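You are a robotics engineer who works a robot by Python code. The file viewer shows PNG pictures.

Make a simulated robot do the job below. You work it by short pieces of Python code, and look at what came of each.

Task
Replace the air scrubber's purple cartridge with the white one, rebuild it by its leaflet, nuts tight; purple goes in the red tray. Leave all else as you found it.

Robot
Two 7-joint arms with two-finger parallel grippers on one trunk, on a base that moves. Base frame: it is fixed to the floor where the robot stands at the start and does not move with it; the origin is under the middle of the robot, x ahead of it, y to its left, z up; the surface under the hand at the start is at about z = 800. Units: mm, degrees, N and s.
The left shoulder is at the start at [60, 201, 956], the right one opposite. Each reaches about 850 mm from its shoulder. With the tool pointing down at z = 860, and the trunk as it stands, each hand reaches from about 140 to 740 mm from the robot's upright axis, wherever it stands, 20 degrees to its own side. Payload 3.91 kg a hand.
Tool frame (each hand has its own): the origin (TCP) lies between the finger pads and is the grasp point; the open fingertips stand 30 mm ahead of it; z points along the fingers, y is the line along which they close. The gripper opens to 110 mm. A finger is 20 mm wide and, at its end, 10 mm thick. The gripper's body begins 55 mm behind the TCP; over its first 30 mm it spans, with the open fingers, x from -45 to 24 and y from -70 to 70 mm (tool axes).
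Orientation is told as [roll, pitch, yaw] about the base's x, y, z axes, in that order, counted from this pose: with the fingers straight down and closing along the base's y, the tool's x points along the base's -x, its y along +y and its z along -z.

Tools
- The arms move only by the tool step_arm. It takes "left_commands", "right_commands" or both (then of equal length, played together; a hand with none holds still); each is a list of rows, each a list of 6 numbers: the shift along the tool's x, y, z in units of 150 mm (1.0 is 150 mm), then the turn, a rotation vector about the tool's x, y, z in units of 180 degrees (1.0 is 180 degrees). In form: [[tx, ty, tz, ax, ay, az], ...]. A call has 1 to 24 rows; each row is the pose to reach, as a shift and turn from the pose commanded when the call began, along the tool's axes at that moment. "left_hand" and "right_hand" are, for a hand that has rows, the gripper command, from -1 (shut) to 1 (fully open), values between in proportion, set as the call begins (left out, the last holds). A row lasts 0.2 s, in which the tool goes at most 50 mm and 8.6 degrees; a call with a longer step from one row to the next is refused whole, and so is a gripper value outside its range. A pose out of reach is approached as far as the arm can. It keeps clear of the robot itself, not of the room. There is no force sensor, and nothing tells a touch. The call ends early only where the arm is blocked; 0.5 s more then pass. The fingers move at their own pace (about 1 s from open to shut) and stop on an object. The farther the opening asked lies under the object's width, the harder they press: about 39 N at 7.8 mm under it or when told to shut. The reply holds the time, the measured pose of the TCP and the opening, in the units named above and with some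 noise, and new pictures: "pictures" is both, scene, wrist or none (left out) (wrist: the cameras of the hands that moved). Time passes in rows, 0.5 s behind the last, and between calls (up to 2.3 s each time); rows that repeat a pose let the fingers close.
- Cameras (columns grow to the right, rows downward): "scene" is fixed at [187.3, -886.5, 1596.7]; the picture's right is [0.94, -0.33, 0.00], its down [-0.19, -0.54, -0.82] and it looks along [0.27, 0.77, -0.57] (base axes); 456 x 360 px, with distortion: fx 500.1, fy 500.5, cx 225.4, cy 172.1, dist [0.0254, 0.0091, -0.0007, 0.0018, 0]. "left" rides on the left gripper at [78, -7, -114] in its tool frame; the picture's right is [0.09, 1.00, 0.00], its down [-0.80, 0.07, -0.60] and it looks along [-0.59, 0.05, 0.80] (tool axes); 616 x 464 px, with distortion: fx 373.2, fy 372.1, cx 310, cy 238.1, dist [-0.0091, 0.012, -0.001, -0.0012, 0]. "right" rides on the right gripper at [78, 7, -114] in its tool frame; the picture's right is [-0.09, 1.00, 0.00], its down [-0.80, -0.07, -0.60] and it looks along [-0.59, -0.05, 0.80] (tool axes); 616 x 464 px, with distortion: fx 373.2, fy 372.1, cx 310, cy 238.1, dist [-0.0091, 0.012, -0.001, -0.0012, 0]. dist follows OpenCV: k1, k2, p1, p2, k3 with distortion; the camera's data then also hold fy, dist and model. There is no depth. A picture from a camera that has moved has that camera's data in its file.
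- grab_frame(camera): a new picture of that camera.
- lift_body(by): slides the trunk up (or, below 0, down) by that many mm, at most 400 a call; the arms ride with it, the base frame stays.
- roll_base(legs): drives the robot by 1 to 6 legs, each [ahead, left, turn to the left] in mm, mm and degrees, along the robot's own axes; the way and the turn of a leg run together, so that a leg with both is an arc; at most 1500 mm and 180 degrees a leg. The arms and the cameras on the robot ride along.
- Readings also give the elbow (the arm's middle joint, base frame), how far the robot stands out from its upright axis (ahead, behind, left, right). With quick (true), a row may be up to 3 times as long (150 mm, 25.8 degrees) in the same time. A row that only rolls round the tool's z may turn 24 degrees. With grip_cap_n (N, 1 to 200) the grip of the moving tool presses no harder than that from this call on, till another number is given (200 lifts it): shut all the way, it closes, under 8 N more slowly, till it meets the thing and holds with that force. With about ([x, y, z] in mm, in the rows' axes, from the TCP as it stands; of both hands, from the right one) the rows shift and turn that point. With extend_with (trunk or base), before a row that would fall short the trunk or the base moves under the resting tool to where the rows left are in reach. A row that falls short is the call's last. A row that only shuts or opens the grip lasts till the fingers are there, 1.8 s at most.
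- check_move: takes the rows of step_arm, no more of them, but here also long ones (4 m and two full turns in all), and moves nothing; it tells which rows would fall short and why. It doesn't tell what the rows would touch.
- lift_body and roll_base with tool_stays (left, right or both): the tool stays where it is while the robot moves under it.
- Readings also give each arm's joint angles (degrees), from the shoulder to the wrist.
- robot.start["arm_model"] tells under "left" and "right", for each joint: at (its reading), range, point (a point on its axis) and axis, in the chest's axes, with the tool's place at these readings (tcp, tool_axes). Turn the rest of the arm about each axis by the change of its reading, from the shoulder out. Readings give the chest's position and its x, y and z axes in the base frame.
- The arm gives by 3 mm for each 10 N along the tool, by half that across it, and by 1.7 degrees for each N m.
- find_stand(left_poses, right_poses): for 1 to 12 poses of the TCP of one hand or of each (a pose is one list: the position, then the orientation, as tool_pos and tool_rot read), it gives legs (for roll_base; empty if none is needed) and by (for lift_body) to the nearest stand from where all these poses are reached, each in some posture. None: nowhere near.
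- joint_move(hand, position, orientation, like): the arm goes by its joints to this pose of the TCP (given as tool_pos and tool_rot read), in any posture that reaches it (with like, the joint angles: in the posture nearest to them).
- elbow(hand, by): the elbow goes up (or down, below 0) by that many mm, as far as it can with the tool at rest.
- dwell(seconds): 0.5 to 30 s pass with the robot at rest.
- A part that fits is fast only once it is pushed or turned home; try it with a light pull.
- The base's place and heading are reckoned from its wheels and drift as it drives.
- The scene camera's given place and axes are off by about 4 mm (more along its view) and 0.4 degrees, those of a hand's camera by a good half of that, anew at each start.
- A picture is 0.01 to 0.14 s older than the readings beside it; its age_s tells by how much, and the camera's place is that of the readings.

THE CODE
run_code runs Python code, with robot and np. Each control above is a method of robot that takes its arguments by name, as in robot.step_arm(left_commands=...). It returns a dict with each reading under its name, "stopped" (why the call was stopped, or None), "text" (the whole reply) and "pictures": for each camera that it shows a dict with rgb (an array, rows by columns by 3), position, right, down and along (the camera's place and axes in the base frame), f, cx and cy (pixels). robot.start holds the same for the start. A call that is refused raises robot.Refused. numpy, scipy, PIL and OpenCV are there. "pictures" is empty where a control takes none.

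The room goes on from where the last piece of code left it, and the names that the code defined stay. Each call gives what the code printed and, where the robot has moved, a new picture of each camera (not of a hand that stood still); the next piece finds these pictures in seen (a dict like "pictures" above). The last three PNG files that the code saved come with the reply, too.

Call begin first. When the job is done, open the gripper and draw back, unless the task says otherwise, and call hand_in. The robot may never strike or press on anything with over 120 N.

Request:
begin()

```text
The code runs in /workdir/runs/start0.
clock: 0.0
left_tool_pos: [330.3, 357.0, 1107.1]
left_tool_rot: [-0.1, 0.0, 0.0]
left_width: 109.9
left_joint angles: [5.2, -6.5, -0.1, 87.1, -20.1, 97.0, -8.2]
left_elbow: [21.5, 313.9, 1275.0]
right_tool_pos: [446.2, 10.6, 1054.1]
right_tool_rot: [-0.1, 0.2, -0.1]
right_width: 110.0
right_joint angles: [-41.7, 33.3, -5.9, 70.4, -12.8, 88.6, 38.1]
right_elbow: [199.1, -180.8, 1263.2]
trunk travel left (down, up): [-400.0, 190.0]
robot x, y, heading: [-1.7, 0.4, 0.1]
stands out: [498.0, 287.0, 428.0, 298.0]
chest position: [1.4, 0.1, 959.4]
chest axes: [[1.0, 0.0, -0.0013], [0.0, 1.0, -0.0008], [0.0013, 0.0008, 1.0]]
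at 0 s; pictures: scene, right, left
```

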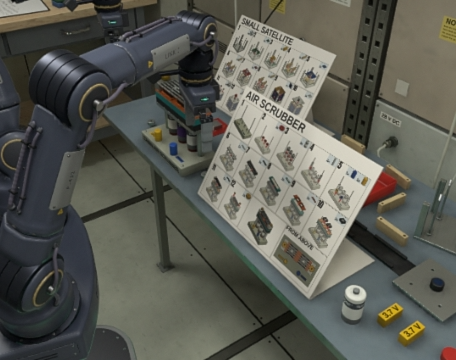

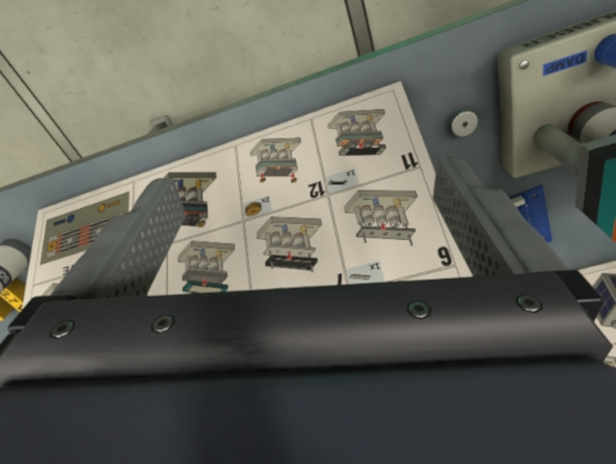

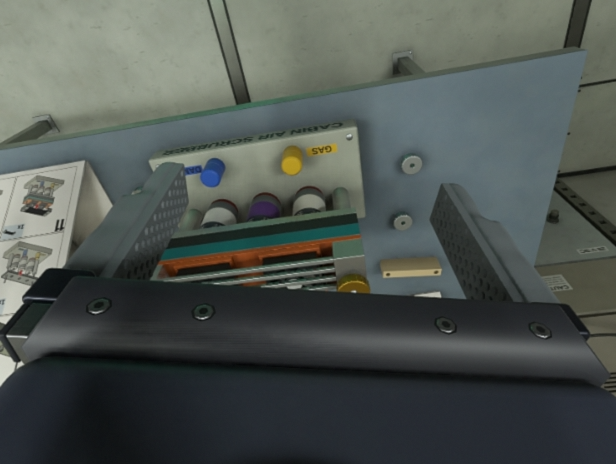

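```python
import pprint
s=robot.start
for k,v in s.items():
    if k!='pictures': print(k, v)
for k,p in s['pictures'].items():
    print(k,{a:(b if a!='rgb' else b.shape) for a,b in p.items()})
from PIL import Image
im=Image.fromarray(s['pictures']['scene']['rgb']).resize((456*3,360*3),Image.LANCZOS); im.save('a.png')
print([m for m in dir(robot) if not m.startswith('_')])
```

```text
stopped None
text clock: 0.0
left_tool_pos: [330.3, 357.0, 1107.1]
left_tool_rot: [-0.1, 0.0, 0.0]
left_width: 109.9
left_joint angles: [5.2, -6.5, -0.1, 87.1, -20.1, 97.0, -8.2]
left_elbow: [21.5, 313.9, 1275.0]
right_tool_pos: [446.2, 10.6, 1054.1]
right_tool_rot: [-0.1, 0.2, -0.1]
right_width: 110.0
right_joint angles: [-41.7, 33.3, -5.9, 70.4, -12.8, 88.6, 38.1]
right_elbow: [199.1, -180.8, 1263.2]
trunk travel left (down, up): [-400.0, 190.0]
robot x, y, heading: [-1.7, 0.4, 0.1]
stands out: [498.0, 287.0, 428.0, 298.0]
chest position: [1.4, 0.1, 959.4]
chest axes: [[1.0, 0.0, -0.0013], [0.0, 1.0, -0.0008], [0.0013, 0.0008, 1.0]]
clock 0.0
left_tool_pos [330.3, 357.0, 1107.1]
left_tool_rot [-0.1, 0.0, 0.0]
left_width 109.9
left_joint angles [5.2, -6.5, -0.1, 87.1, -20.1, 97.0, -8.2]
left_elbow [21.5, 313.9, 1275.0]
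right_tool_pos [446.2, 10.6, 1054.1]
right_tool_rot [-0.1, 0.2, -0.1]
right_width 110.0
right_joint angles [-41.7, 33.3, -5.9, 70.4, -12.8, 88.6, 38.1]
right_elbow [199.1, -180.8, 1263.2]
trunk travel left (down, up) [-400.0, 190.0]
robot x, y, heading [-1.7, 0.4, 0.1]
stands out [498.0, 287.0, 428.0, 298.0]
chest position [1.4, 0.1, 959.4]
chest axes [[1.0, 0.0, -0.0013], [0.0, 1.0, -0.0008], [0.0013, 0.0008, 1.0]]
arm_model {'left': {'at': [5.15, -6.49, -0.13, 87.1, -20.13, 96.99, -8.18], 'range': [[-129.0, 129.0], [-84.0, 118.0], [-147.0, 147.0], [2.0, 152.0], [-164.0, 164.0], [-115.0, 115.0], [-172.0, 172.0]], 'point': [[58.9, 145.5, -154.8], [58.7, 200.6, -3.5], [47.2, 234.1, 91.5], [20.3, 312.3, 313.2], [118.4, 326.4, 325.5], [326.8, 356.3, 351.7], [326.9, 356.3, 281.7]], 'axis': [[-0.0012, 0.3421, 0.9397], [-0.0893, 0.9359, -0.3408], [0.1137, -0.3304, -0.937], [-0.0915, 0.9356, -0.341], [-0.9823, -0.1411, -0.1235], [-0.1422, 0.9898, 0.0005], [-0.0018, -0.0008, 1.0]], 'slides': [False, False, False, False, False, False, False], 'tcp': [327.1, 356.5, 146.7], 'tool_axes': [[-1.0, 0.0, -0.0018], [0.0, 1.0, 0.0008], [0.0018, 0.0008, -1.0]]}, 'right': {'at': [-41.74, 33.34, -5.92, 70.35, -12.78, 88.62, 38.13], 'range': [[-129.0, 129.0], [-84.0, 118.0], [-147.0, 147.0], [2.0, 152.0], [-164.0, 164.0], [-115.0, 115.0], [-172.0, 172.0]], 'point': [[58.9, -146.9, -155.0], [58.7, -202.2, -3.9], [100.2, -196.5, 88.5], [196.9, -183.1, 304.0], [275.5, -121.5, 301.8], [442.3, 9.4, 297.1], [442.5, 9.5, 227.1]], 'axis': [[0.0012, 0.3437, -0.9391], [-0.6661, 0.7007, 0.2556], [0.4089, 0.0564, 0.9109], [-0.5982, 0.7704, 0.2208], [0.7866, 0.6171, -0.0222], [-0.6173, 0.7868, -0.0005], [0.0017, 0.0008, -1.0]], 'slides': [False, False, False, False, False, False, False], 'tcp': [442.7, 9.6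, 92.1], 'tool_axes': [[-1.0, 0.0002, -0.0017], [0.0002, 1.0, 0.0008], [0.0017, 0.0008, -1.0]]}}
scene {'position': array([ 187.3, -886.5, 1596.7]), 'right': array([ 0.9423, -0.3347,  0.    ]), 'down': array([-0.192 , -0.5407, -0.819 ]), 'along': array([ 0.2741,  0.7718, -0.5738]), 'f': 500.1, 'cx': 225.4, 'cy': 172.1, 'fy': 500.5, 'dist': array([ 0.0254,  0.0091, -0.0007,  0.0018,  0.    ]), 'model': 'radial', 'age_s': 0.034, 'rgb': (360, 456, 3)}
right {'position': array([ 367.4,   18.7, 1169. ]), 'right': array([ 0.0876,  0.9962, -0.0013]), 'down': array([ 0.8018, -0.0697,  0.5935]), 'along': array([ 0.5911, -0.0531, -0.8049]), 'f': 373.2, 'cx': 310.0, 'cy': 238.1, 'fy': 372.1, 'dist': array([-0.0091,  0.012 , -0.001 , -0.0012,  0.    ]), 'model': 'radial', 'age_s': 0.025, 'rgb': (464, 616, 3)}
left {'position': array([ 252.4,  350.9, 1222.7]), 'right': array([-8.790e-02,  9.961e-01, -4.000e-04]), 'down': array([0.8021, 0.071 , 0.593 ]), 'along': array([ 0.5908,  0.0518, -0.8052]), 'f': 373.2, 'cx': 310.0, 'cy': 238.1, 'fy': 372.1, 'dist': array([-0.0091,  0.012 , -0.001 , -0.0012,  0.    ]), 'model': 'radial', 'age_s': 0.033, 'rgb': (464, 616, 3)}
['Refused', 'start']
at 0 s; pictures: a.png
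```

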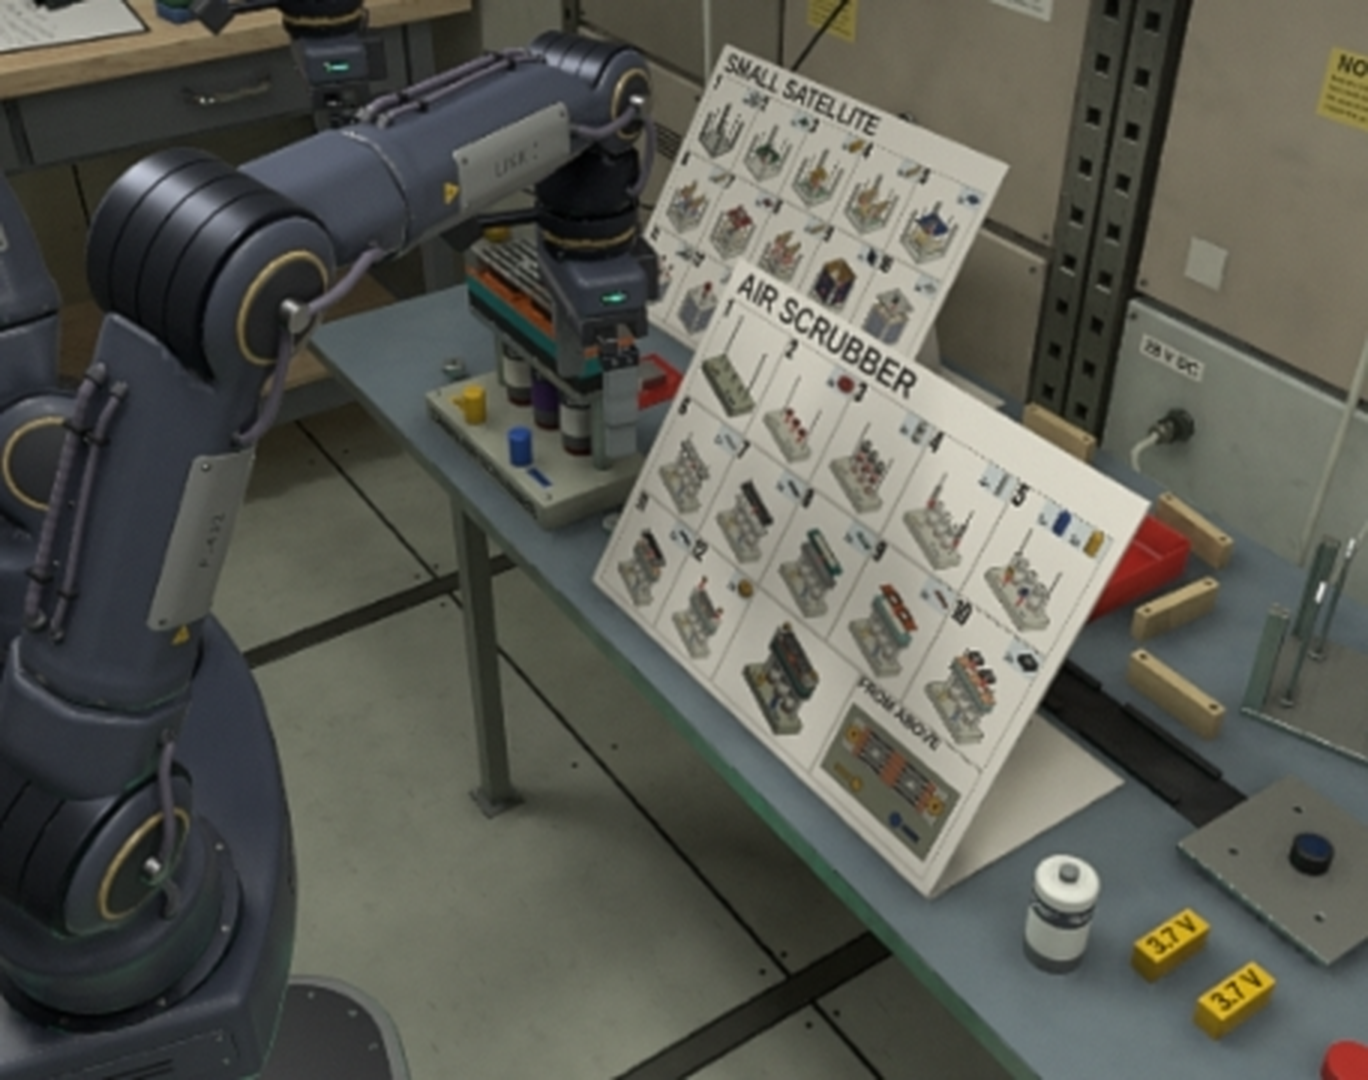

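```python
lib = r'''
import numpy as np, cv2
from PIL import Image, ImageDraw
from scipy.spatial.transform import Rotation as Rot
R0=np.diag([-1.,1,-1])
def rpy2R(r): return Rot.from_euler('xyz',r,degrees=True).as_matrix()@R0
def R2rpy(R): return Rot.from_matrix(R@R0.T).as_euler('xyz',degrees=True)
def Kof(p): return np.array([[p['f'],0,p['cx']],[0,p['fy'],p['cy']],[0,0,1.]])
def camR(p): 
    M=np.array([p['right'],p['down'],p['along']],float).T
    u,s,vt=np.linalg.svd(M); return u@vt
def ray(p,u,v):
    n=cv2.undistortPoints(np.array([[[u,v]]],float),Kof(p),np.array(p['dist'],float))[0,0]
    d=camR(p)@np.array([n[0],n[1],1.]); return np.array(p['position'],float),d/np.linalg.norm(d)
def onz(p,u,v,z):
    o,d=ray(p,u,v); return o+d*(z-o[2])/d[2]
def proj(p,X):
    X=np.atleast_2d(np.array(X,float)); c=(X-p['position'])@camR(p)
    uv,_=cv2.projectPoints(c,np.zeros(3),np.zeros(3),Kof(p),np.array(p['dist'],float)); return uv[:,0,:]
def tri(obs):
    A=np.zeros((3,3));b=np.zeros(3)
    for p,u,v in obs:
        o,d=ray(p,u,v);M=np.eye(3)-np.outer(d,d);A+=M;b+=M@o
    X=np.linalg.solve(A,b)
    return X,[np.round(proj(p,X)[0]-[u,v],1).tolist() for p,u,v in obs]
def crop(p,name,box=None,k=3,rot=False,grid=0):
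    rgb=p['rgb'] if isinstance(p,dict) else p
    im=Image.fromarray(rgb)
    if box is None: box=(0,0,im.size[0],im.size[1])
    im=im.crop(box).resize((int((box[2]-box[0])*k),int((box[3]-box[1])*k)),Image.BICUBIC)
    if grid:
        d=ImageDraw.Draw(im)
        for u in range(-(-box[0]//grid)*grid,box[2],grid):
            x=(u+.5-box[0])*k; d.line([(x,0),(x,8)],fill=(255,255,0)); d.text((x+2,8),str(u),fill=(255,255,0))
            for v in range(-(-box[1]//grid)*grid,box[3],grid):
                y=(v+.5-box[1])*k; d.line([(x-3,y),(x+3,y)],fill=(0,255,255)); d.line([(x,y-3),(x,y+3)],fill=(0,255,255))
        for v in range(-(-box[1]//grid)*grid,box[3],grid):
            y=(v+.5-box[1])*k; d.line([(0,y),(8,y)],fill=(255,255,0)); d.text((10,y-5),str(v),fill=(255,255,0))
    if rot: im=im.rotate(180)
    im.save(name); return im
'''
open('lib.py','w').write(lib); exec(lib)
np.set_printoptions(precision=1,suppress=True,linewidth=160)
S=s['pictures']['scene'];Rr=s['pictures']['right'];Ll=s['pictures']['left']
print('leaf bl',tri([(S,198,193),(Rr,401,81)]))
print('leaf br',tri([(S,310,298),(Rr,38,209)]))
print('blue top',tri([(S,173,144.5),(Ll,210,178)]))
print('yellow top',tri([(S,158,130),(Ll,291,166)]))
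print('table corner',tri([(S,103,111),(Ll,587,50)]))
for n,(u,v) in dict(white=(351,317),redtray=(385,190),tray2=(218,128),leafbackr=(374,261)).items(): print(n,onz(S,u,v,800))
```

```text
leaf bl (array([458.9,  90.8, 822.3]), [[-0.6, 0.2], [-0.2, 1.9]])
leaf br (array([ 567.8, -306.2,  813.9]), [[-2.2, 1.5], [1.0, 4.7]])
blue top (array([442.3, 262.4, 870.6]), [[-0.1, 0.1], [0.0, 0.3]])
yellow top (array([419.9, 346.2, 874.5]), [[-0.3, 0.2], [0.0, 0.9]])
table corner (array([297.4, 630.1, 814.9]), [[-0.2, 0.0], [-0.3, 0.6]])
white [ 634.  -362.9  800. ]
redtray [936.  -32.8 800. ]
tray2 [627.3 422.7 800. ]
leafbackr [ 762.4 -246.8  800. ]
at 0 s; pictures: none, as the robot has not moved
```

```python
lib2 = r'''
def upd(r):
    global last
    last=r; return r
def meas(h,r=None):
    r=r or last
    return np.array(r[h+'_tool_pos'],float),rpy2R(r[h+'_tool_rot'])
def sync(h=None):
    for k in ([h] if h else ['left','right']): CMD[k]=meas(k)
def asR(o): 
    o=np.array(o,float); return o if o.shape==(3,3) else rpy2R(o)
def interp(p0,Ra,p1,Rb,step,astep):
    rv=Rot.from_matrix(Ra.T@Rb).as_rotvec(); a=np.degrees(np.linalg.norm(rv))
    n=max(1,int(np.ceil(max(np.linalg.norm(p1-p0)/step,a/astep)-1e-9)))
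    return [(p0+(p1-p0)*i/n,Ra@Rot.from_rotvec(rv*i/n).as_matrix()) for i in range(1,n+1)]
def torows(h,poses):
    p0,Ra=CMD[h]
    return [[float(x) for x in np.r_[Ra.T@(p-p0)/150,Rot.from_matrix(Ra.T@R).as_rotvec()/np.pi]] for p,R in poses]
def play(h,poses,grip=None,pics=None,quiet=False,**kw):
    i=0
    while i<len(poses):
        ch=[]
        for p,R in poses[i:i+24]:
            if ch and np.degrees(Rot.from_matrix(CMD[h][1].T@R).magnitude())>170: break
            ch.append((p,R))
        a={h+'_commands':torows(h,ch)}
        if grip is not None: a[h+'_hand']=float(grip)
        if pics: a['pictures']=pics
        a.update(kw)
        r=upd(robot.step_arm(**a)); i+=len(ch)
        CMD[h]=ch[-1]
        if r['stopped']:
            print('STOPPED',r['stopped']); sync(h); rep(h); raise RuntimeError('stopped: '+str(r['stopped']))
    if not quiet: rep(h)
    return r
def rep(h):
    p,R=meas(h); c,Rc=CMD[h]
    print(h,'t=%.0f'%last['clock'],'pos',p,'rot',np.array(last[h+'_tool_rot']),'w',last[h+'_width'],'err',p-c,'aerr',np.degrees(Rot.from_matrix(R@Rc.T).as_rotvec()))
def path(h,wps,step=35,astep=7):
    p,R=CMD[h]; out=[]
    for q,o in wps:
        q=p if q is None else np.array(q,float); Rb=R if o is None else asR(o)
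        out+=interp(p,R,q,Rb,step,astep); p,R=q,Rb
    return out
def go(h,pos=None,o=None,step=35,astep=7,hold=0,**kw):
    ps=path(h,[(pos,o)],step,astep); return play(h,ps+[ps[-1]]*hold,**kw)
def rel(h,d,**kw): return go(h,CMD[h][0]+np.array(d,float),**kw)
def grip(h,w,n=1,**kw):
    return play(h,[CMD[h]]*n,grip=np.clip(w/55.-1,-1,1),**kw)
def chk(h,wps):
    ps=[(np.array(q,float),asR(o)) for q,o in wps]
    r=robot.check_move(**{h+'_commands':torows(h,ps)}); print(r['text']); return r
def snap(c):
    r=robot.grab_frame(camera=c); return r['pictures'][c]
'''
open('lib2.py','w').write(lib2); exec(lib2)
CMD={}; last=robot.start; sync()
chk('right',[([400,-140,1130],[0,-35,15])])
go('right',[410,-20,1120])
go('right',[400,-140,1130],[0,-35,15])
P={}
P['l0']=snap('right'); crop(P['l0'],'a.png',(0,0,616,310),2.4,rot=True)
```

```text
every row is in reach
right t=2 pos [ 406.3  -19.5 1118.1] rot [-0.1  0.2 -0.1] w 110.0 err [-3.7  0.5 -1.9] aerr [0. 0. 0.]
right t=4 pos [ 401.1 -141.  1130.6] rot [  0.2 -35.2  15. ] w 110.0 err [ 1.1 -1.   0.6] aerr [ 0.2 -0.2  0.1]
at 3 s; pictures: scene, right, a.png
```

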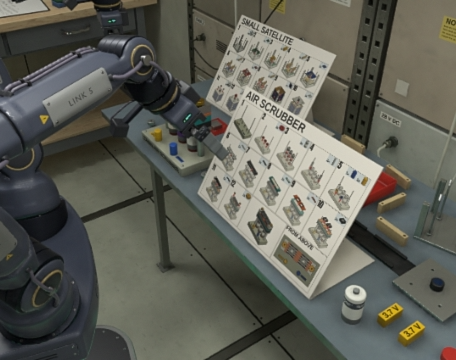

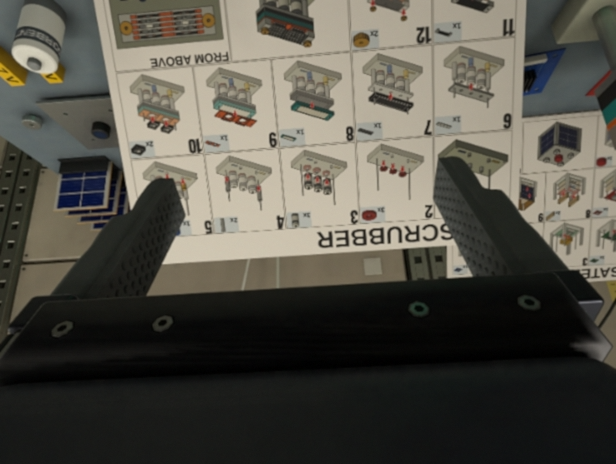

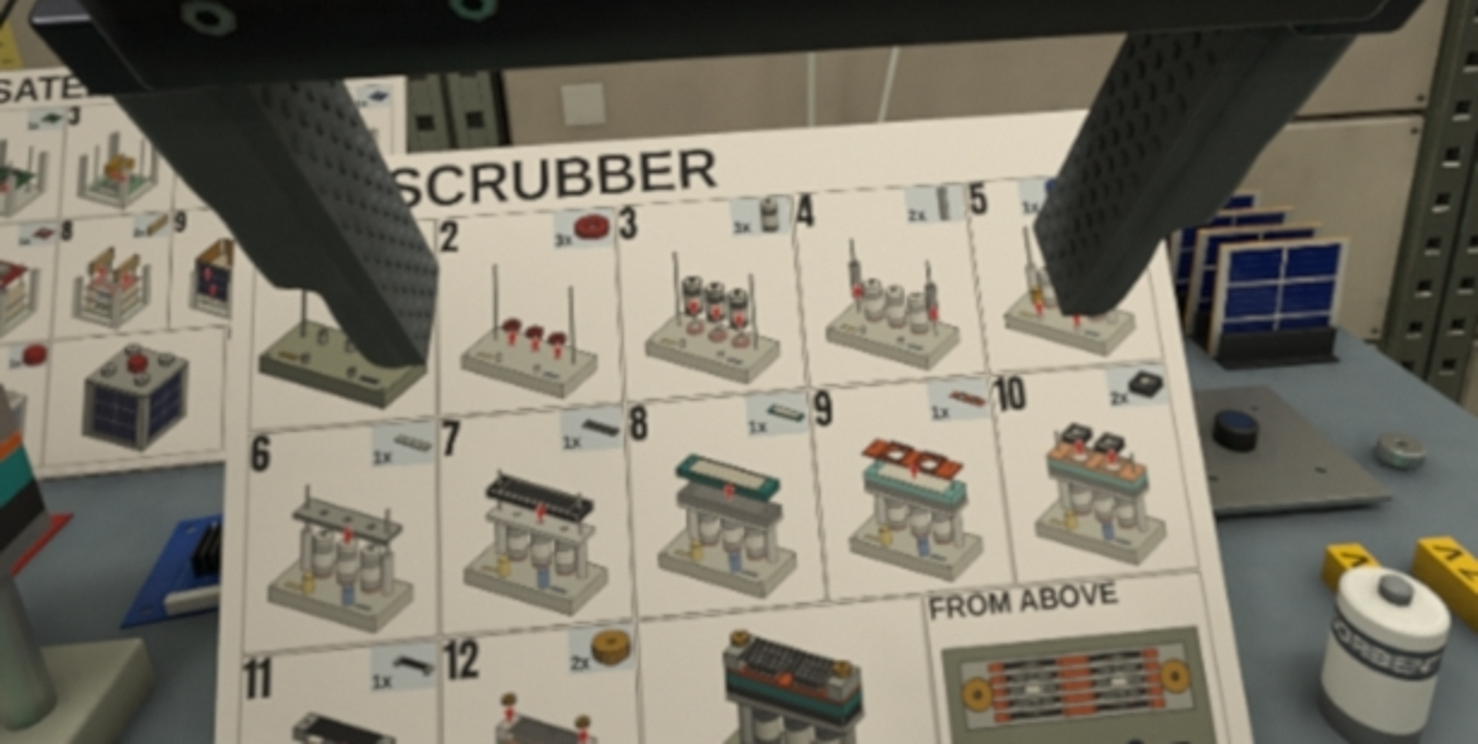

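```python
def un(x,y): return 616-x/2.4-.5,310-y/2.4-.5
A,e=tri([(S,850/3-.3,380/3-.3),(P['l0'],*un(628,224))]);print(A,e)
B,e=tri([(S,1018/3-.3,495/3-.3),(P['l0'],*un(978,200))]);print(B,e)
C,e=tri([(S,700/3-.3,552/3-.3),(P['l0'],*un(461,660))]);print(C,e)
D,e=tri([(S,961/3-.3,610/3-.3),(P['l0'],*un(1011,394))]);print(D,e)
pts=np.array([A,B,C,D,[458.9,90.8,822.3],[567.8,-306.2,813.9]]);c0=pts.mean(0);n=np.linalg.svd(pts-c0)[2][2];n*=np.sign(n[2])
print(c0,n*100,(pts-c0)@n)
```

```text
[ 619.   -42.7 1048. ] [[-0.2, 4.2], [4.0, 7.8]]
[ 669.  -195.  1039.2] [[-0.5, 2.4], [1.9, 3.9]]
[523.2   8.7 890.4] [[-0.5, 1.0], [0.4, 3.1]]
[ 627.8 -208.9  964.8] [[-0.9, 2.2], [1.8, 4.5]]
[ 577.6 -108.9  929.8] [-84.4 -24.8  47.6] [ 4.9 -3.7 -1.9 -0.9 -0.5  2.1]
at 3 s; pictures: none, as the robot has not moved
```

```python
ex=np.cross([0,0,1.],n); ex/=np.linalg.norm(ex)   # leaflet right
ey=np.cross(n,ex); print(ex*100,ey*100)
CAMT={'right':np.array([78,7,-114.]),'left':np.array([78,-7,-114.])}
def lookpose(h,X,d,o,off=18):
    R=asR(o); v=R@np.array([-np.sin(np.radians(off)),0,np.cos(np.radians(off))])
    return np.array(X)-v*d-R@CAMT[h]
o=[0,-42,16]
ims=[]
for i,(a,b) in enumerate([(-110,0),(90,0),(90,-85),(-110,-85)]):
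    X=c0+ex*a+ey*(b+30)
    p=lookpose('right',X,225,o); 
    tips=[p+asR(o)@np.array([x,y,30]) for x in(-10,10) for y in(-65,65)]
    print(p,[round((t-c0)@n) for t in tips])
    go('right',p,o,hold=1)
    P['l%d'%(i+1)]=snap('right')
for i in (1,2): crop(P['l%d'%i],'a%d.png'%i,(0,0,616,300),2.6,rot=True)
a=crop(P['l3'],'t.jpg',(0,0,616,290),2.6,rot=True);b=crop(P['l4'],'t.jpg',(0,0,616,290),2.6,rot=True)
Image.fromarray(np.vstack([np.array(a),np.array(b)])).save('a3.png')
```

```text
[ 28.2 -95.9   0. ] [45.6 13.4 88. ]
[ 503.9  -22.7 1036.1] [60, 59, 67, 66]
right t=5 pos [ 503.   -21.7 1034.4] rot [  0.2 -42.3  16. ] w 110.0 err [-0.9  1.  -1.7] aerr [ 0.2 -0.2  0.1]
[ 560.3 -214.6 1036.1] [60, 59, 67, 66]
right t=7 pos [ 557.6 -213.4 1036.9] rot [  0.3 -42.3  16. ] w 110.0 err [-2.7  1.2  0.8] aerr [ 0.3 -0.2  0.2]
[ 521.6 -226.   961.4] [60, 59, 67, 66]
right t=9 pos [ 519.4 -222.1  960. ] rot [  0.3 -42.3  16. ] w 110.0 err [-2.2  3.9 -1.4] aerr [ 0.3 -0.2  0.2]
[465.1 -34.1 961.4] [60, 59, 67, 66]
right t=11 pos [464.4 -35.3 963.1] rot [  0.1 -42.3  16. ] w 110.0 err [-0.7 -1.2  1.7] aerr [ 0.2 -0.3  0.1]
at 11 s; pictures: scene, right, left, a1.png, a2.png, a3.png
```

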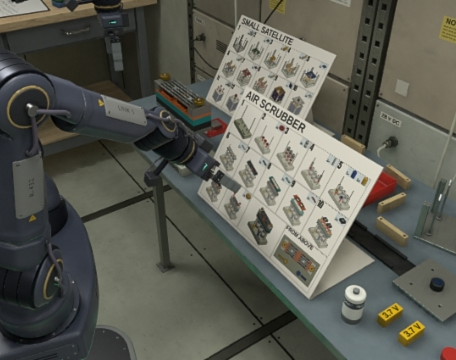

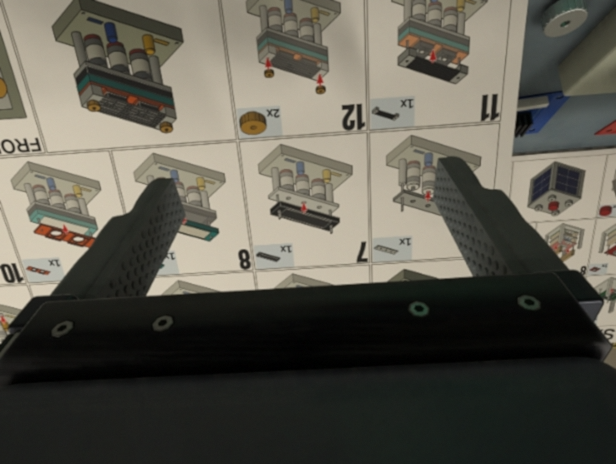

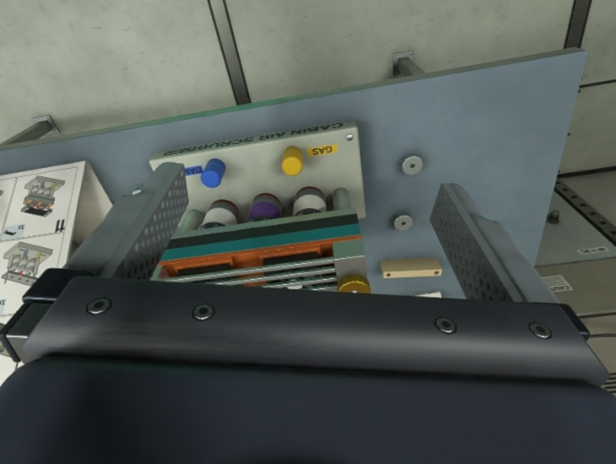

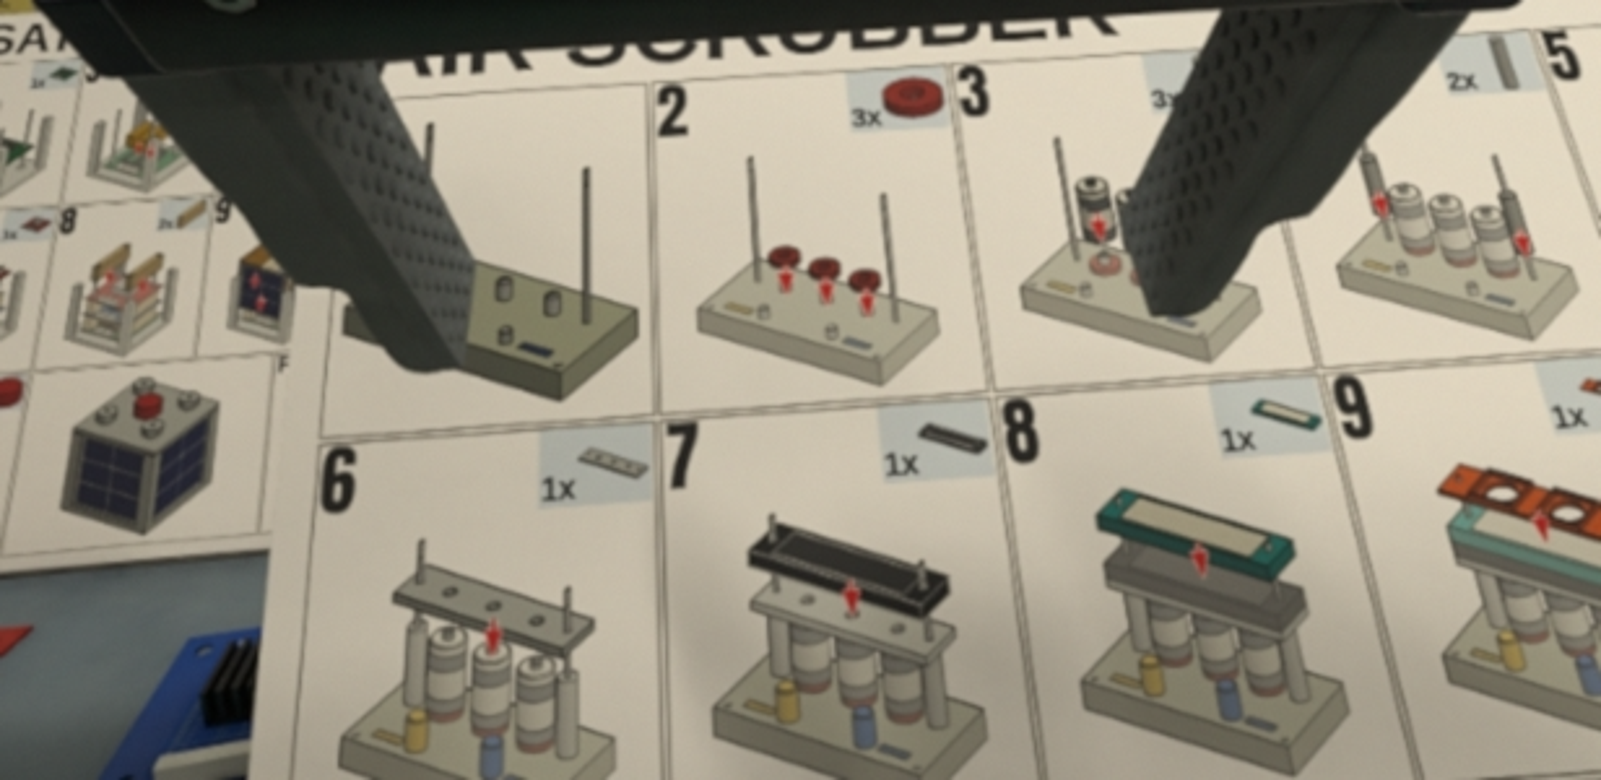

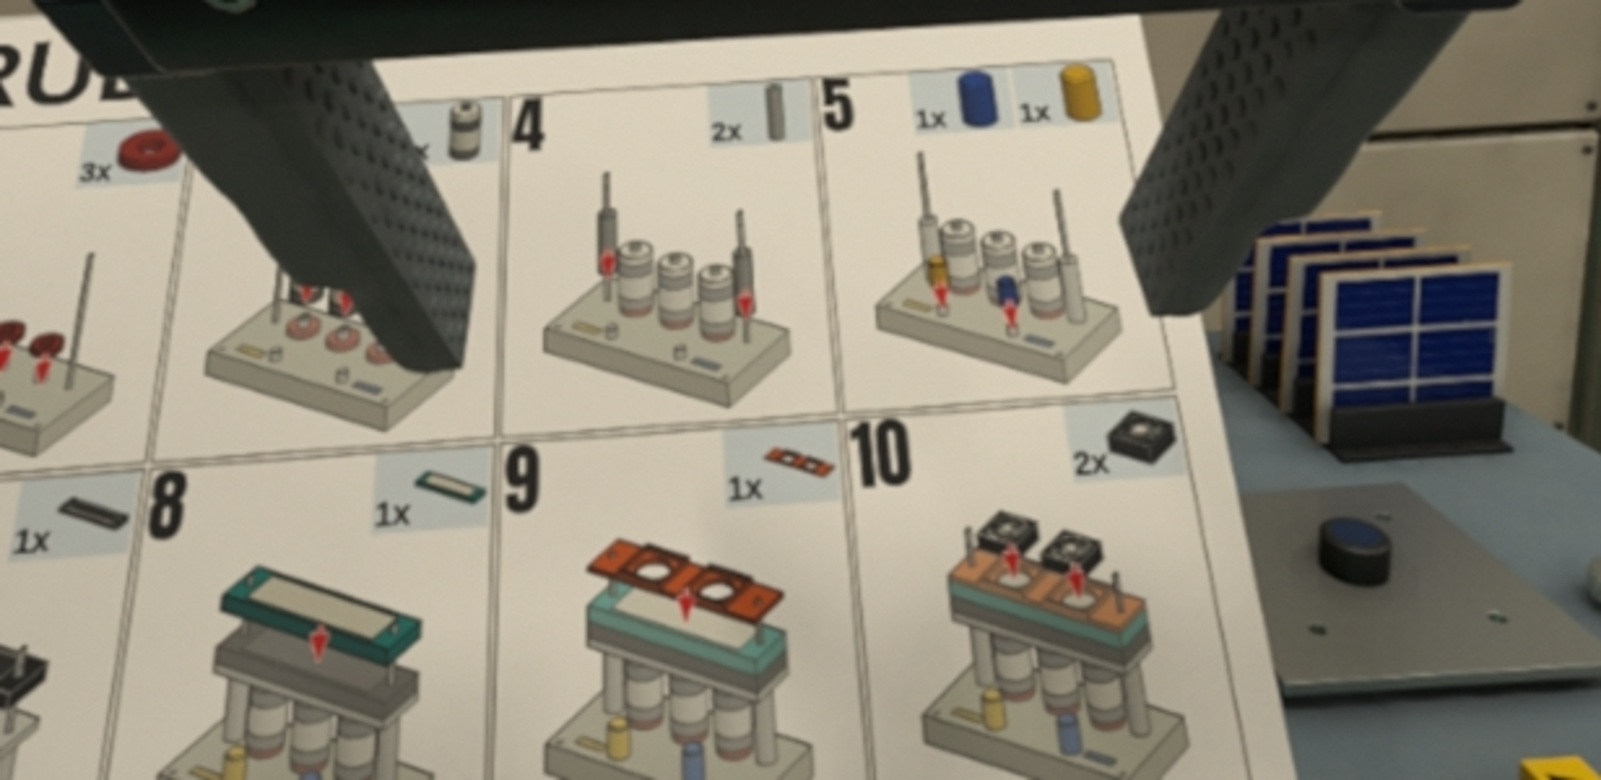

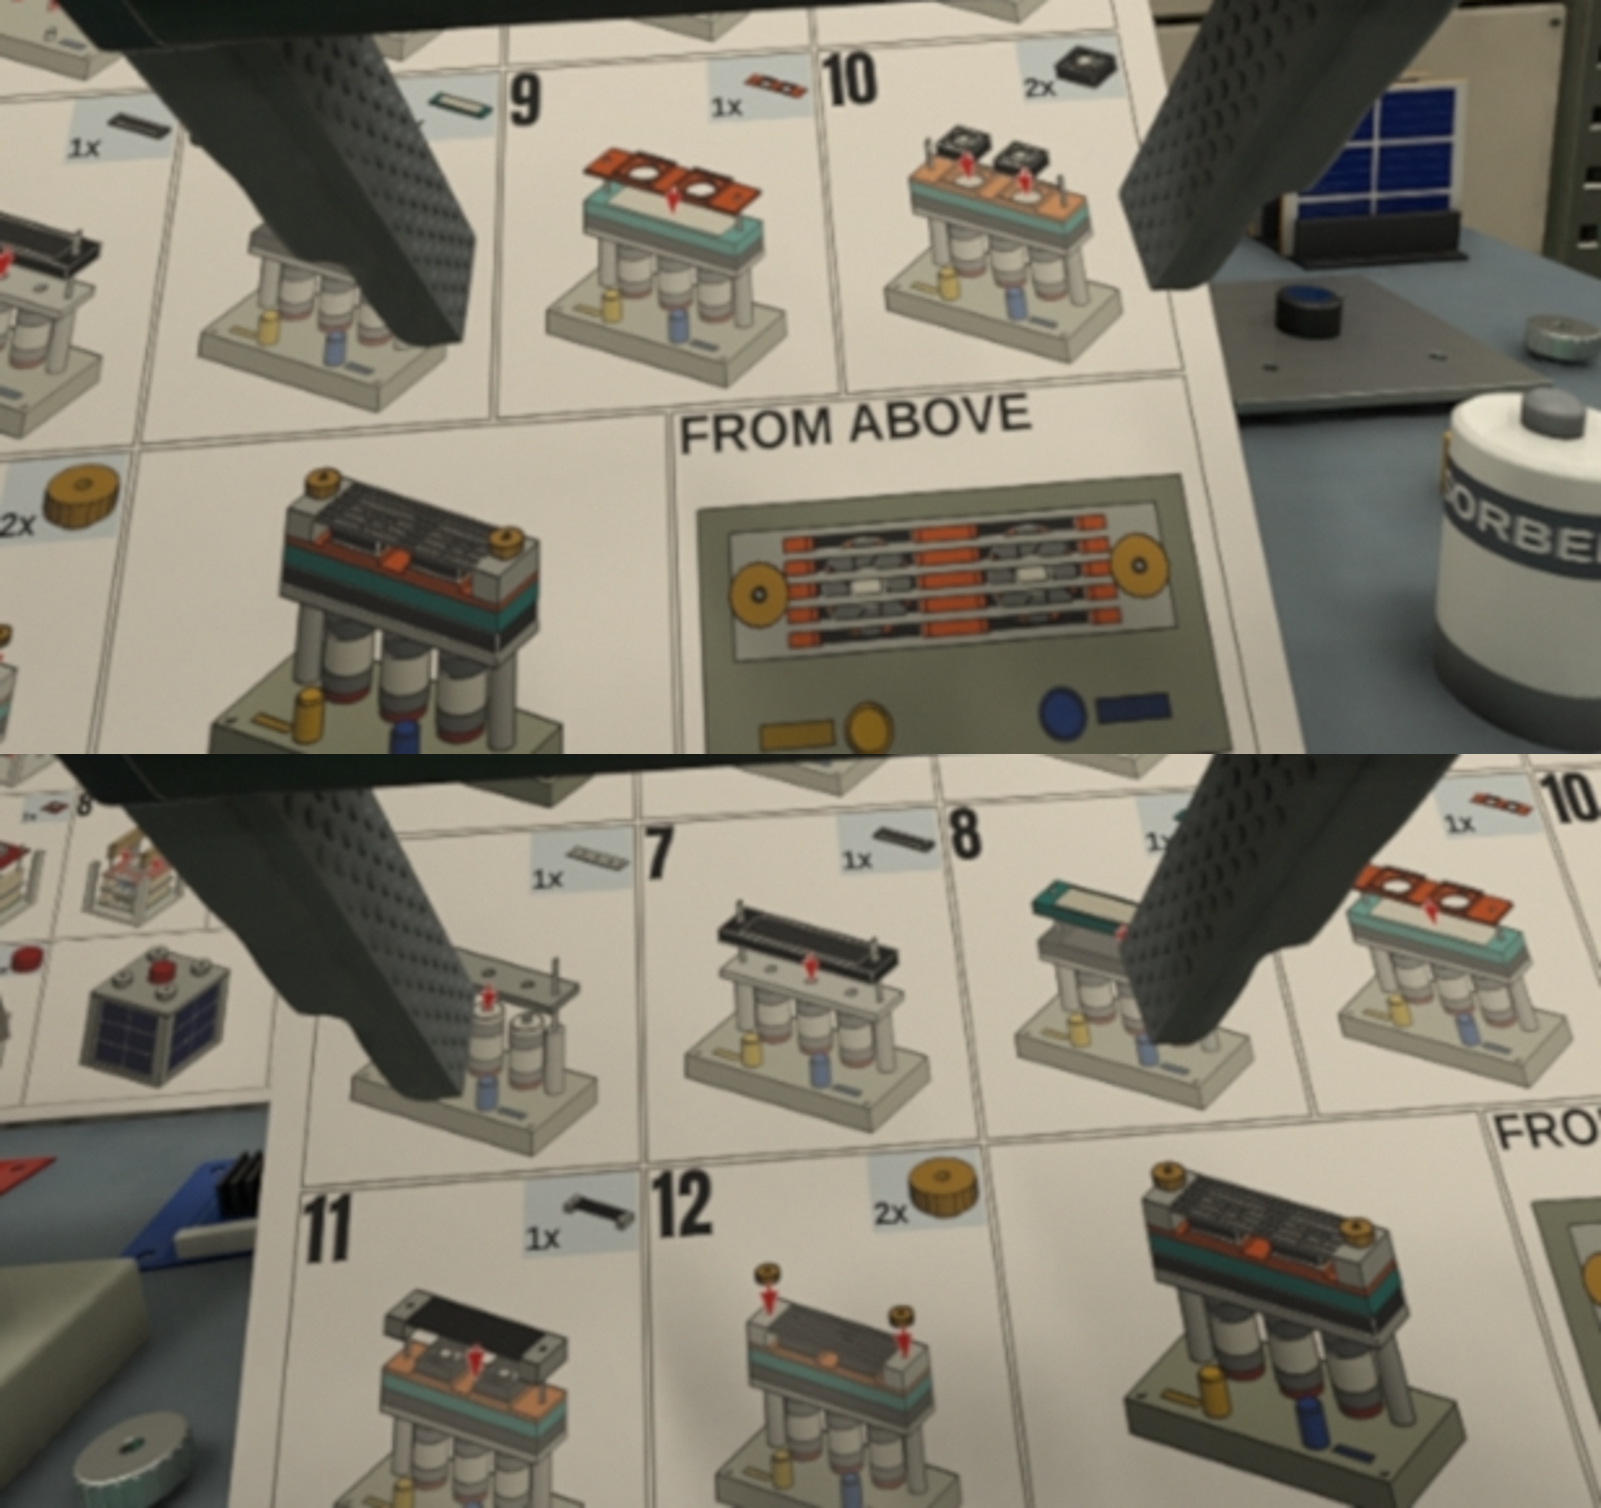

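```python
go('right',[400,-140,1130],[0,-35,15])
go('right',[450,-330,1200],[0,-30,15],hold=2)
for i in range(3):
    upd(robot.dwell(seconds=0.5)); rep('right')
P['r1']=snap('right')
go('left',[380,340,1200],[0,-20,15],hold=3)
P['s1']=snap('left')
crop(P['r1'],'a1.png',(0,0,616,310),2.4,rot=True);crop(P['s1'],'a2.png',(0,0,616,310),2.4,rot=True)
print(last['text'])
```

```text
right t=13 pos [ 399.4 -139.3 1128.3] rot [ -0.2 -35.5  15. ] w 110.0 err [-0.6  0.7 -1.7] aerr [-0.  -0.5 -0.1]
right t=15 pos [ 449.7 -330.5 1197.3] rot [  0.2 -30.1  15.2] w 110.0 err [-0.3 -0.5 -2.7] aerr [ 0.2 -0.1  0.3]
right t=16 pos [ 449.8 -330.2 1197. ] rot [  0.2 -30.1  15.2] w 110.0 err [-0.2 -0.2 -3. ] aerr [ 0.2 -0.1  0.3]
right t=16 pos [ 449.7 -330.9 1197.4] rot [  0.2 -30.1  15.2] w 110.0 err [-0.3 -0.9 -2.6] aerr [ 0.2 -0.1  0.3]
right t=16 pos [ 449.7 -330.8 1197.4] rot [  0.2 -30.1  15.2] w 110.0 err [-0.3 -0.8 -2.6] aerr [ 0.2 -0.1  0.3]
left t=19 pos [ 378.8  346.  1202.6] rot [  0.5 -19.8  14.8] w 109.9 err [-1.2  6.   2.6] aerr [ 0.4  0.3 -0. ]
clock: 18.7
left_tool_pos: [378.8, 346.0, 1202.6]
left_tool_rot: [0.5, -19.8, 14.8]
left_width: 109.9
left_joint angles: [1.5, -6.3, 7.5, 74.3, -25.5, 93.2, 11.9]
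left_elbow: [23.5, 318.9, 1274.7]
right_tool_pos: [449.6, -330.8, 1197.4]
right_tool_rot: [0.2, -30.1, 15.2]
right_width: 110.0
right_joint angles: [-45.9, -1.1, -45.7, 70.9, -10.8, 80.5, -21.4]
right_elbow: [54.9, -319.6, 1269.8]
left joints allow a turn about the tool's z of: [180.0, -160.0]
trunk travel left (down, up): [-400.0, 190.0]
robot x, y, heading: [-1.7, 0.4, 0.1]
stands out: [488.0, 287.0, 415.0, 410.0]
chest position: [1.9, -0.5, 960.8]
chest axes: [[1.0, 0.0, -0.0009], [0.0, 1.0, 0.0], [0.0009, 0.0, 1.0]]
at 19 s; pictures: scene, right, left, a1.png, a2.png
```

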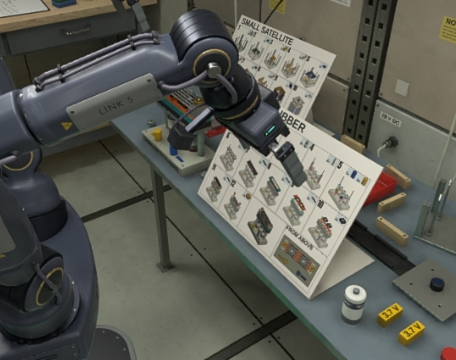

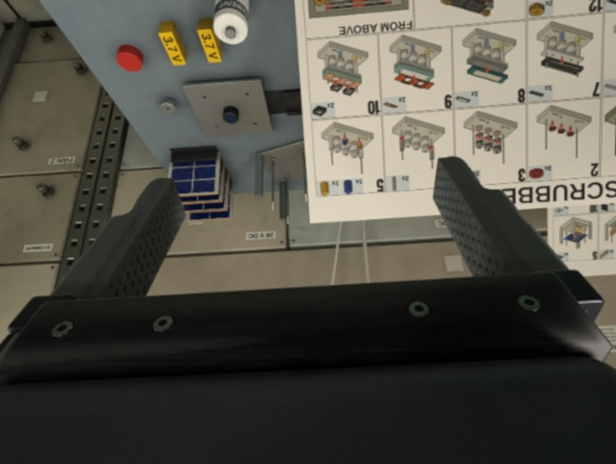

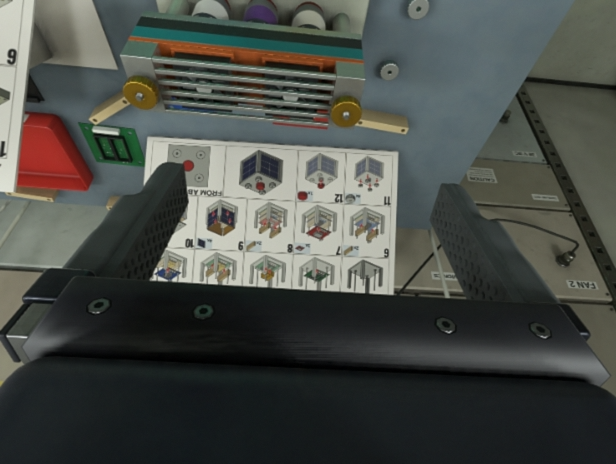

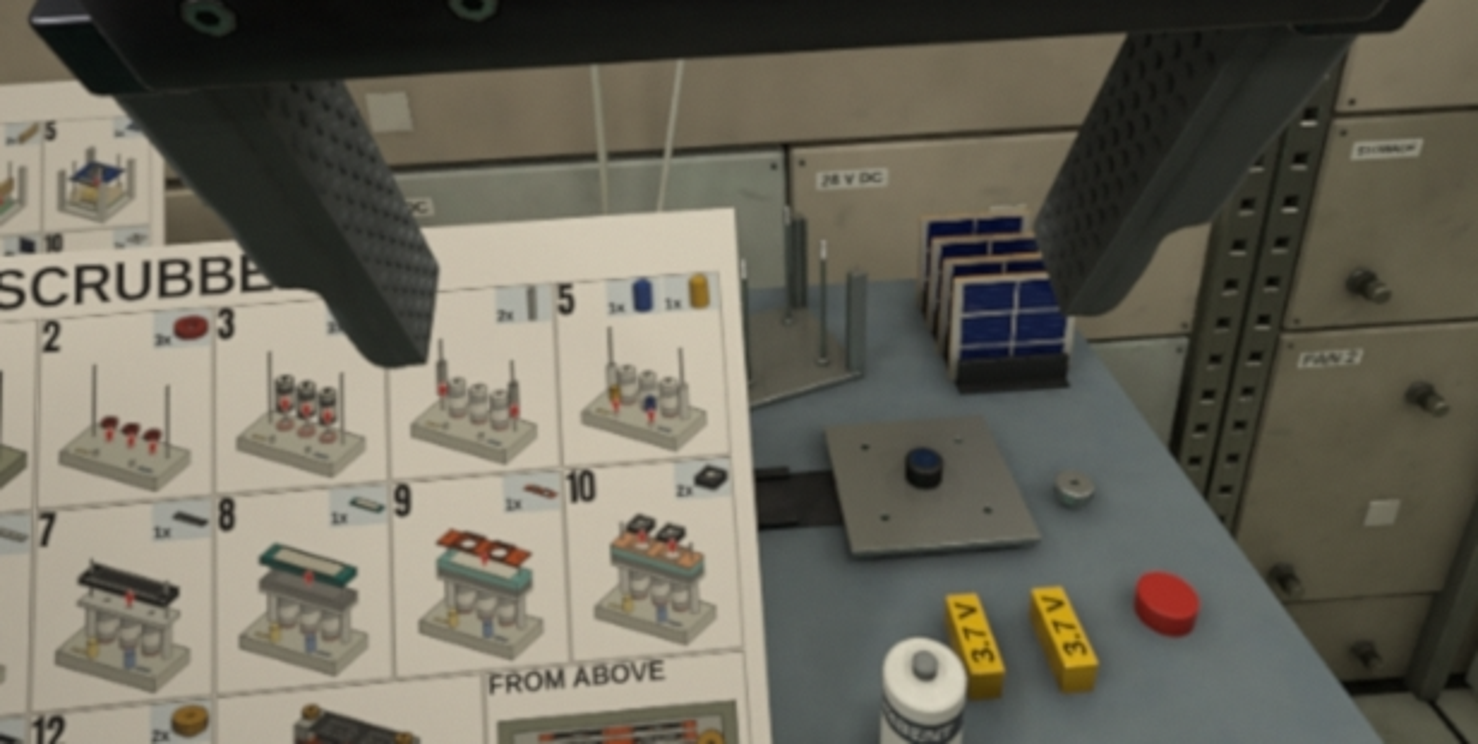

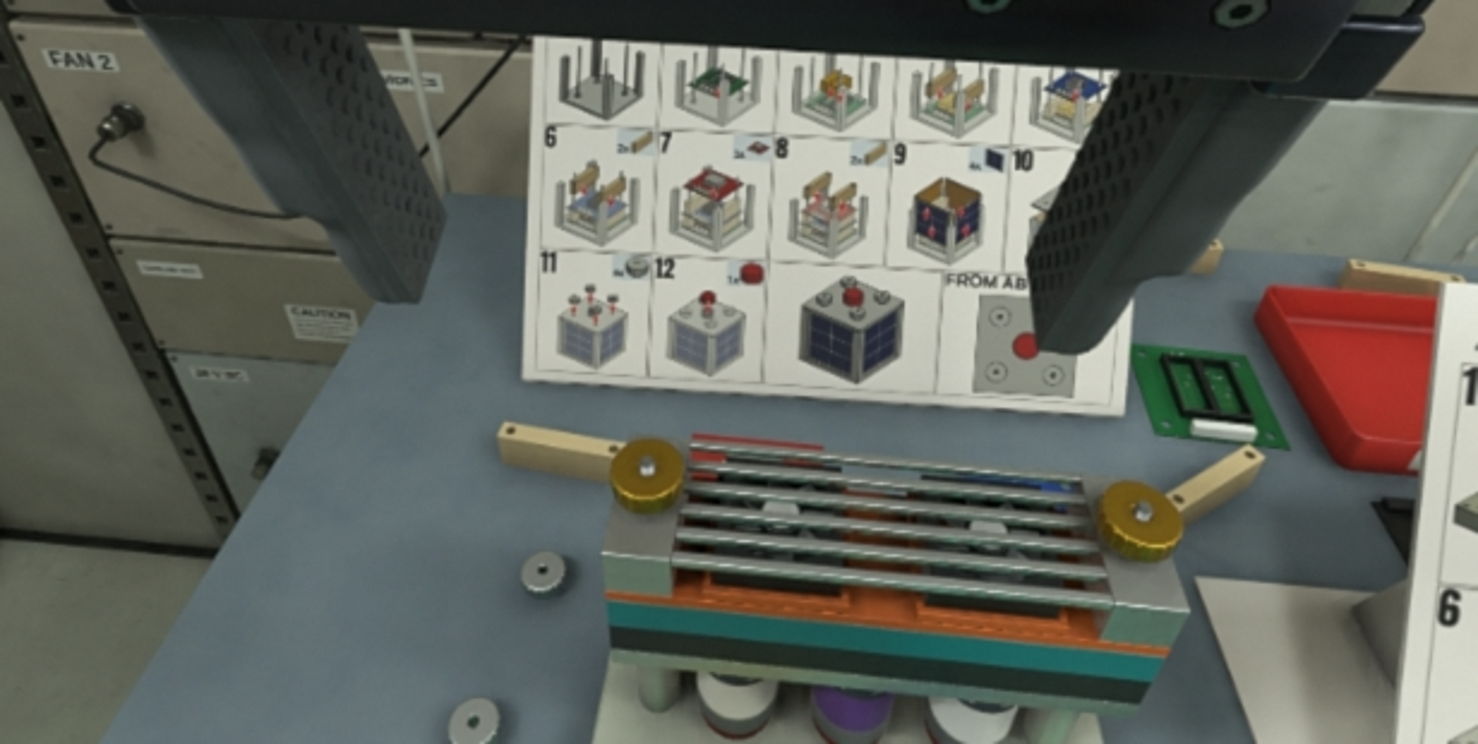

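```python
def Rz(a): return Rot.from_euler('z',a,degrees=True).as_matrix()
calR=[]
X=c0+ey*20
views=[(-35,15,0,330),(-30,15,-55,320),(-25,40,-30,310),(-45,35,25,300),(-35,15,60,320),(-25,-10,35,300),(-45,0,-20,300),(-20,15,0,330)]
for pi,ya,ro,d in views:
    R=rpy2R([0,pi,ya])@Rz(ro); p=lookpose('right',X,d,R)
    tips=[p+R@np.array([x,y,30]) for x in(-10,10) for y in(-65,65)]
    cl=min((t-c0)@n for t in tips)
    r=robot.check_move(right_commands=torows('right',[(p,R)]))
    print(p,round(cl),r['text'][:100])
    if cl>80 and r['text'].startswith('every'):
        go('right',p,R,hold=3); calR.append(snap('right'))
print(len(calR))
```

```text
[ 458.8 -147.7 1097.3] 157 every row is in reach
right t=21 pos [ 459.7 -146.8 1093.4] rot [  0.  -35.3  15. ] w 110.0 err [ 0.9  0.9 -3.9] aerr [ 0.1 -0.3 -0. ]
[ 495.  -152.6 1109.1] 110 every row is in reach
right t=24 pos [ 492.6 -152.9 1108.2] rot [-25.3 -16.9  73.7] w 110.0 err [-2.4 -0.3 -0.9] aerr [ 0.2 -0.1 -0.1]
[ 529.5 -173.7 1106.2] 78 every row is in reach
[ 478.1 -182.4 1057. ] 122 every row is in reach
right t=27 pos [ 475.6 -180.8 1057.5] rot [ 22.8 -40.    1.8] w 110.0 err [-2.5  1.6  0.5] aerr [-0.1 -0.1  0.1]
[ 464.4 -123.8 1093.8] 122 every row is in reach
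right t=30 pos [ 461.7 -122.  1093.4] rot [ 31.6 -16.8 -49.8] w 110.0 err [-2.7  1.8 -0.4] aerr [ 0.1 -0.4 -0. ]
[ 501.6  -88.4 1095.8] 73 every row is in reach
[ 457.5 -117.8 1060.4] 125 every row is in reach
right t=33 pos [ 456.  -116.9 1060.2] rot [-18.9 -41.9  27.4] w 110.0 err [-1.5  0.9 -0.2] aerr [ 0.1 -0.2  0.2]
[ 500.8 -136.5 1127. ] 135 every row is in reach
right t=34 pos [ 499.6 -134.6 1123.9] rot [  0.1 -20.1  14.9] w 110.0 err [-1.2  1.9 -3.1] aerr [ 0.1 -0.1 -0.1]
6
at 34 s; pictures: scene, right, left
```

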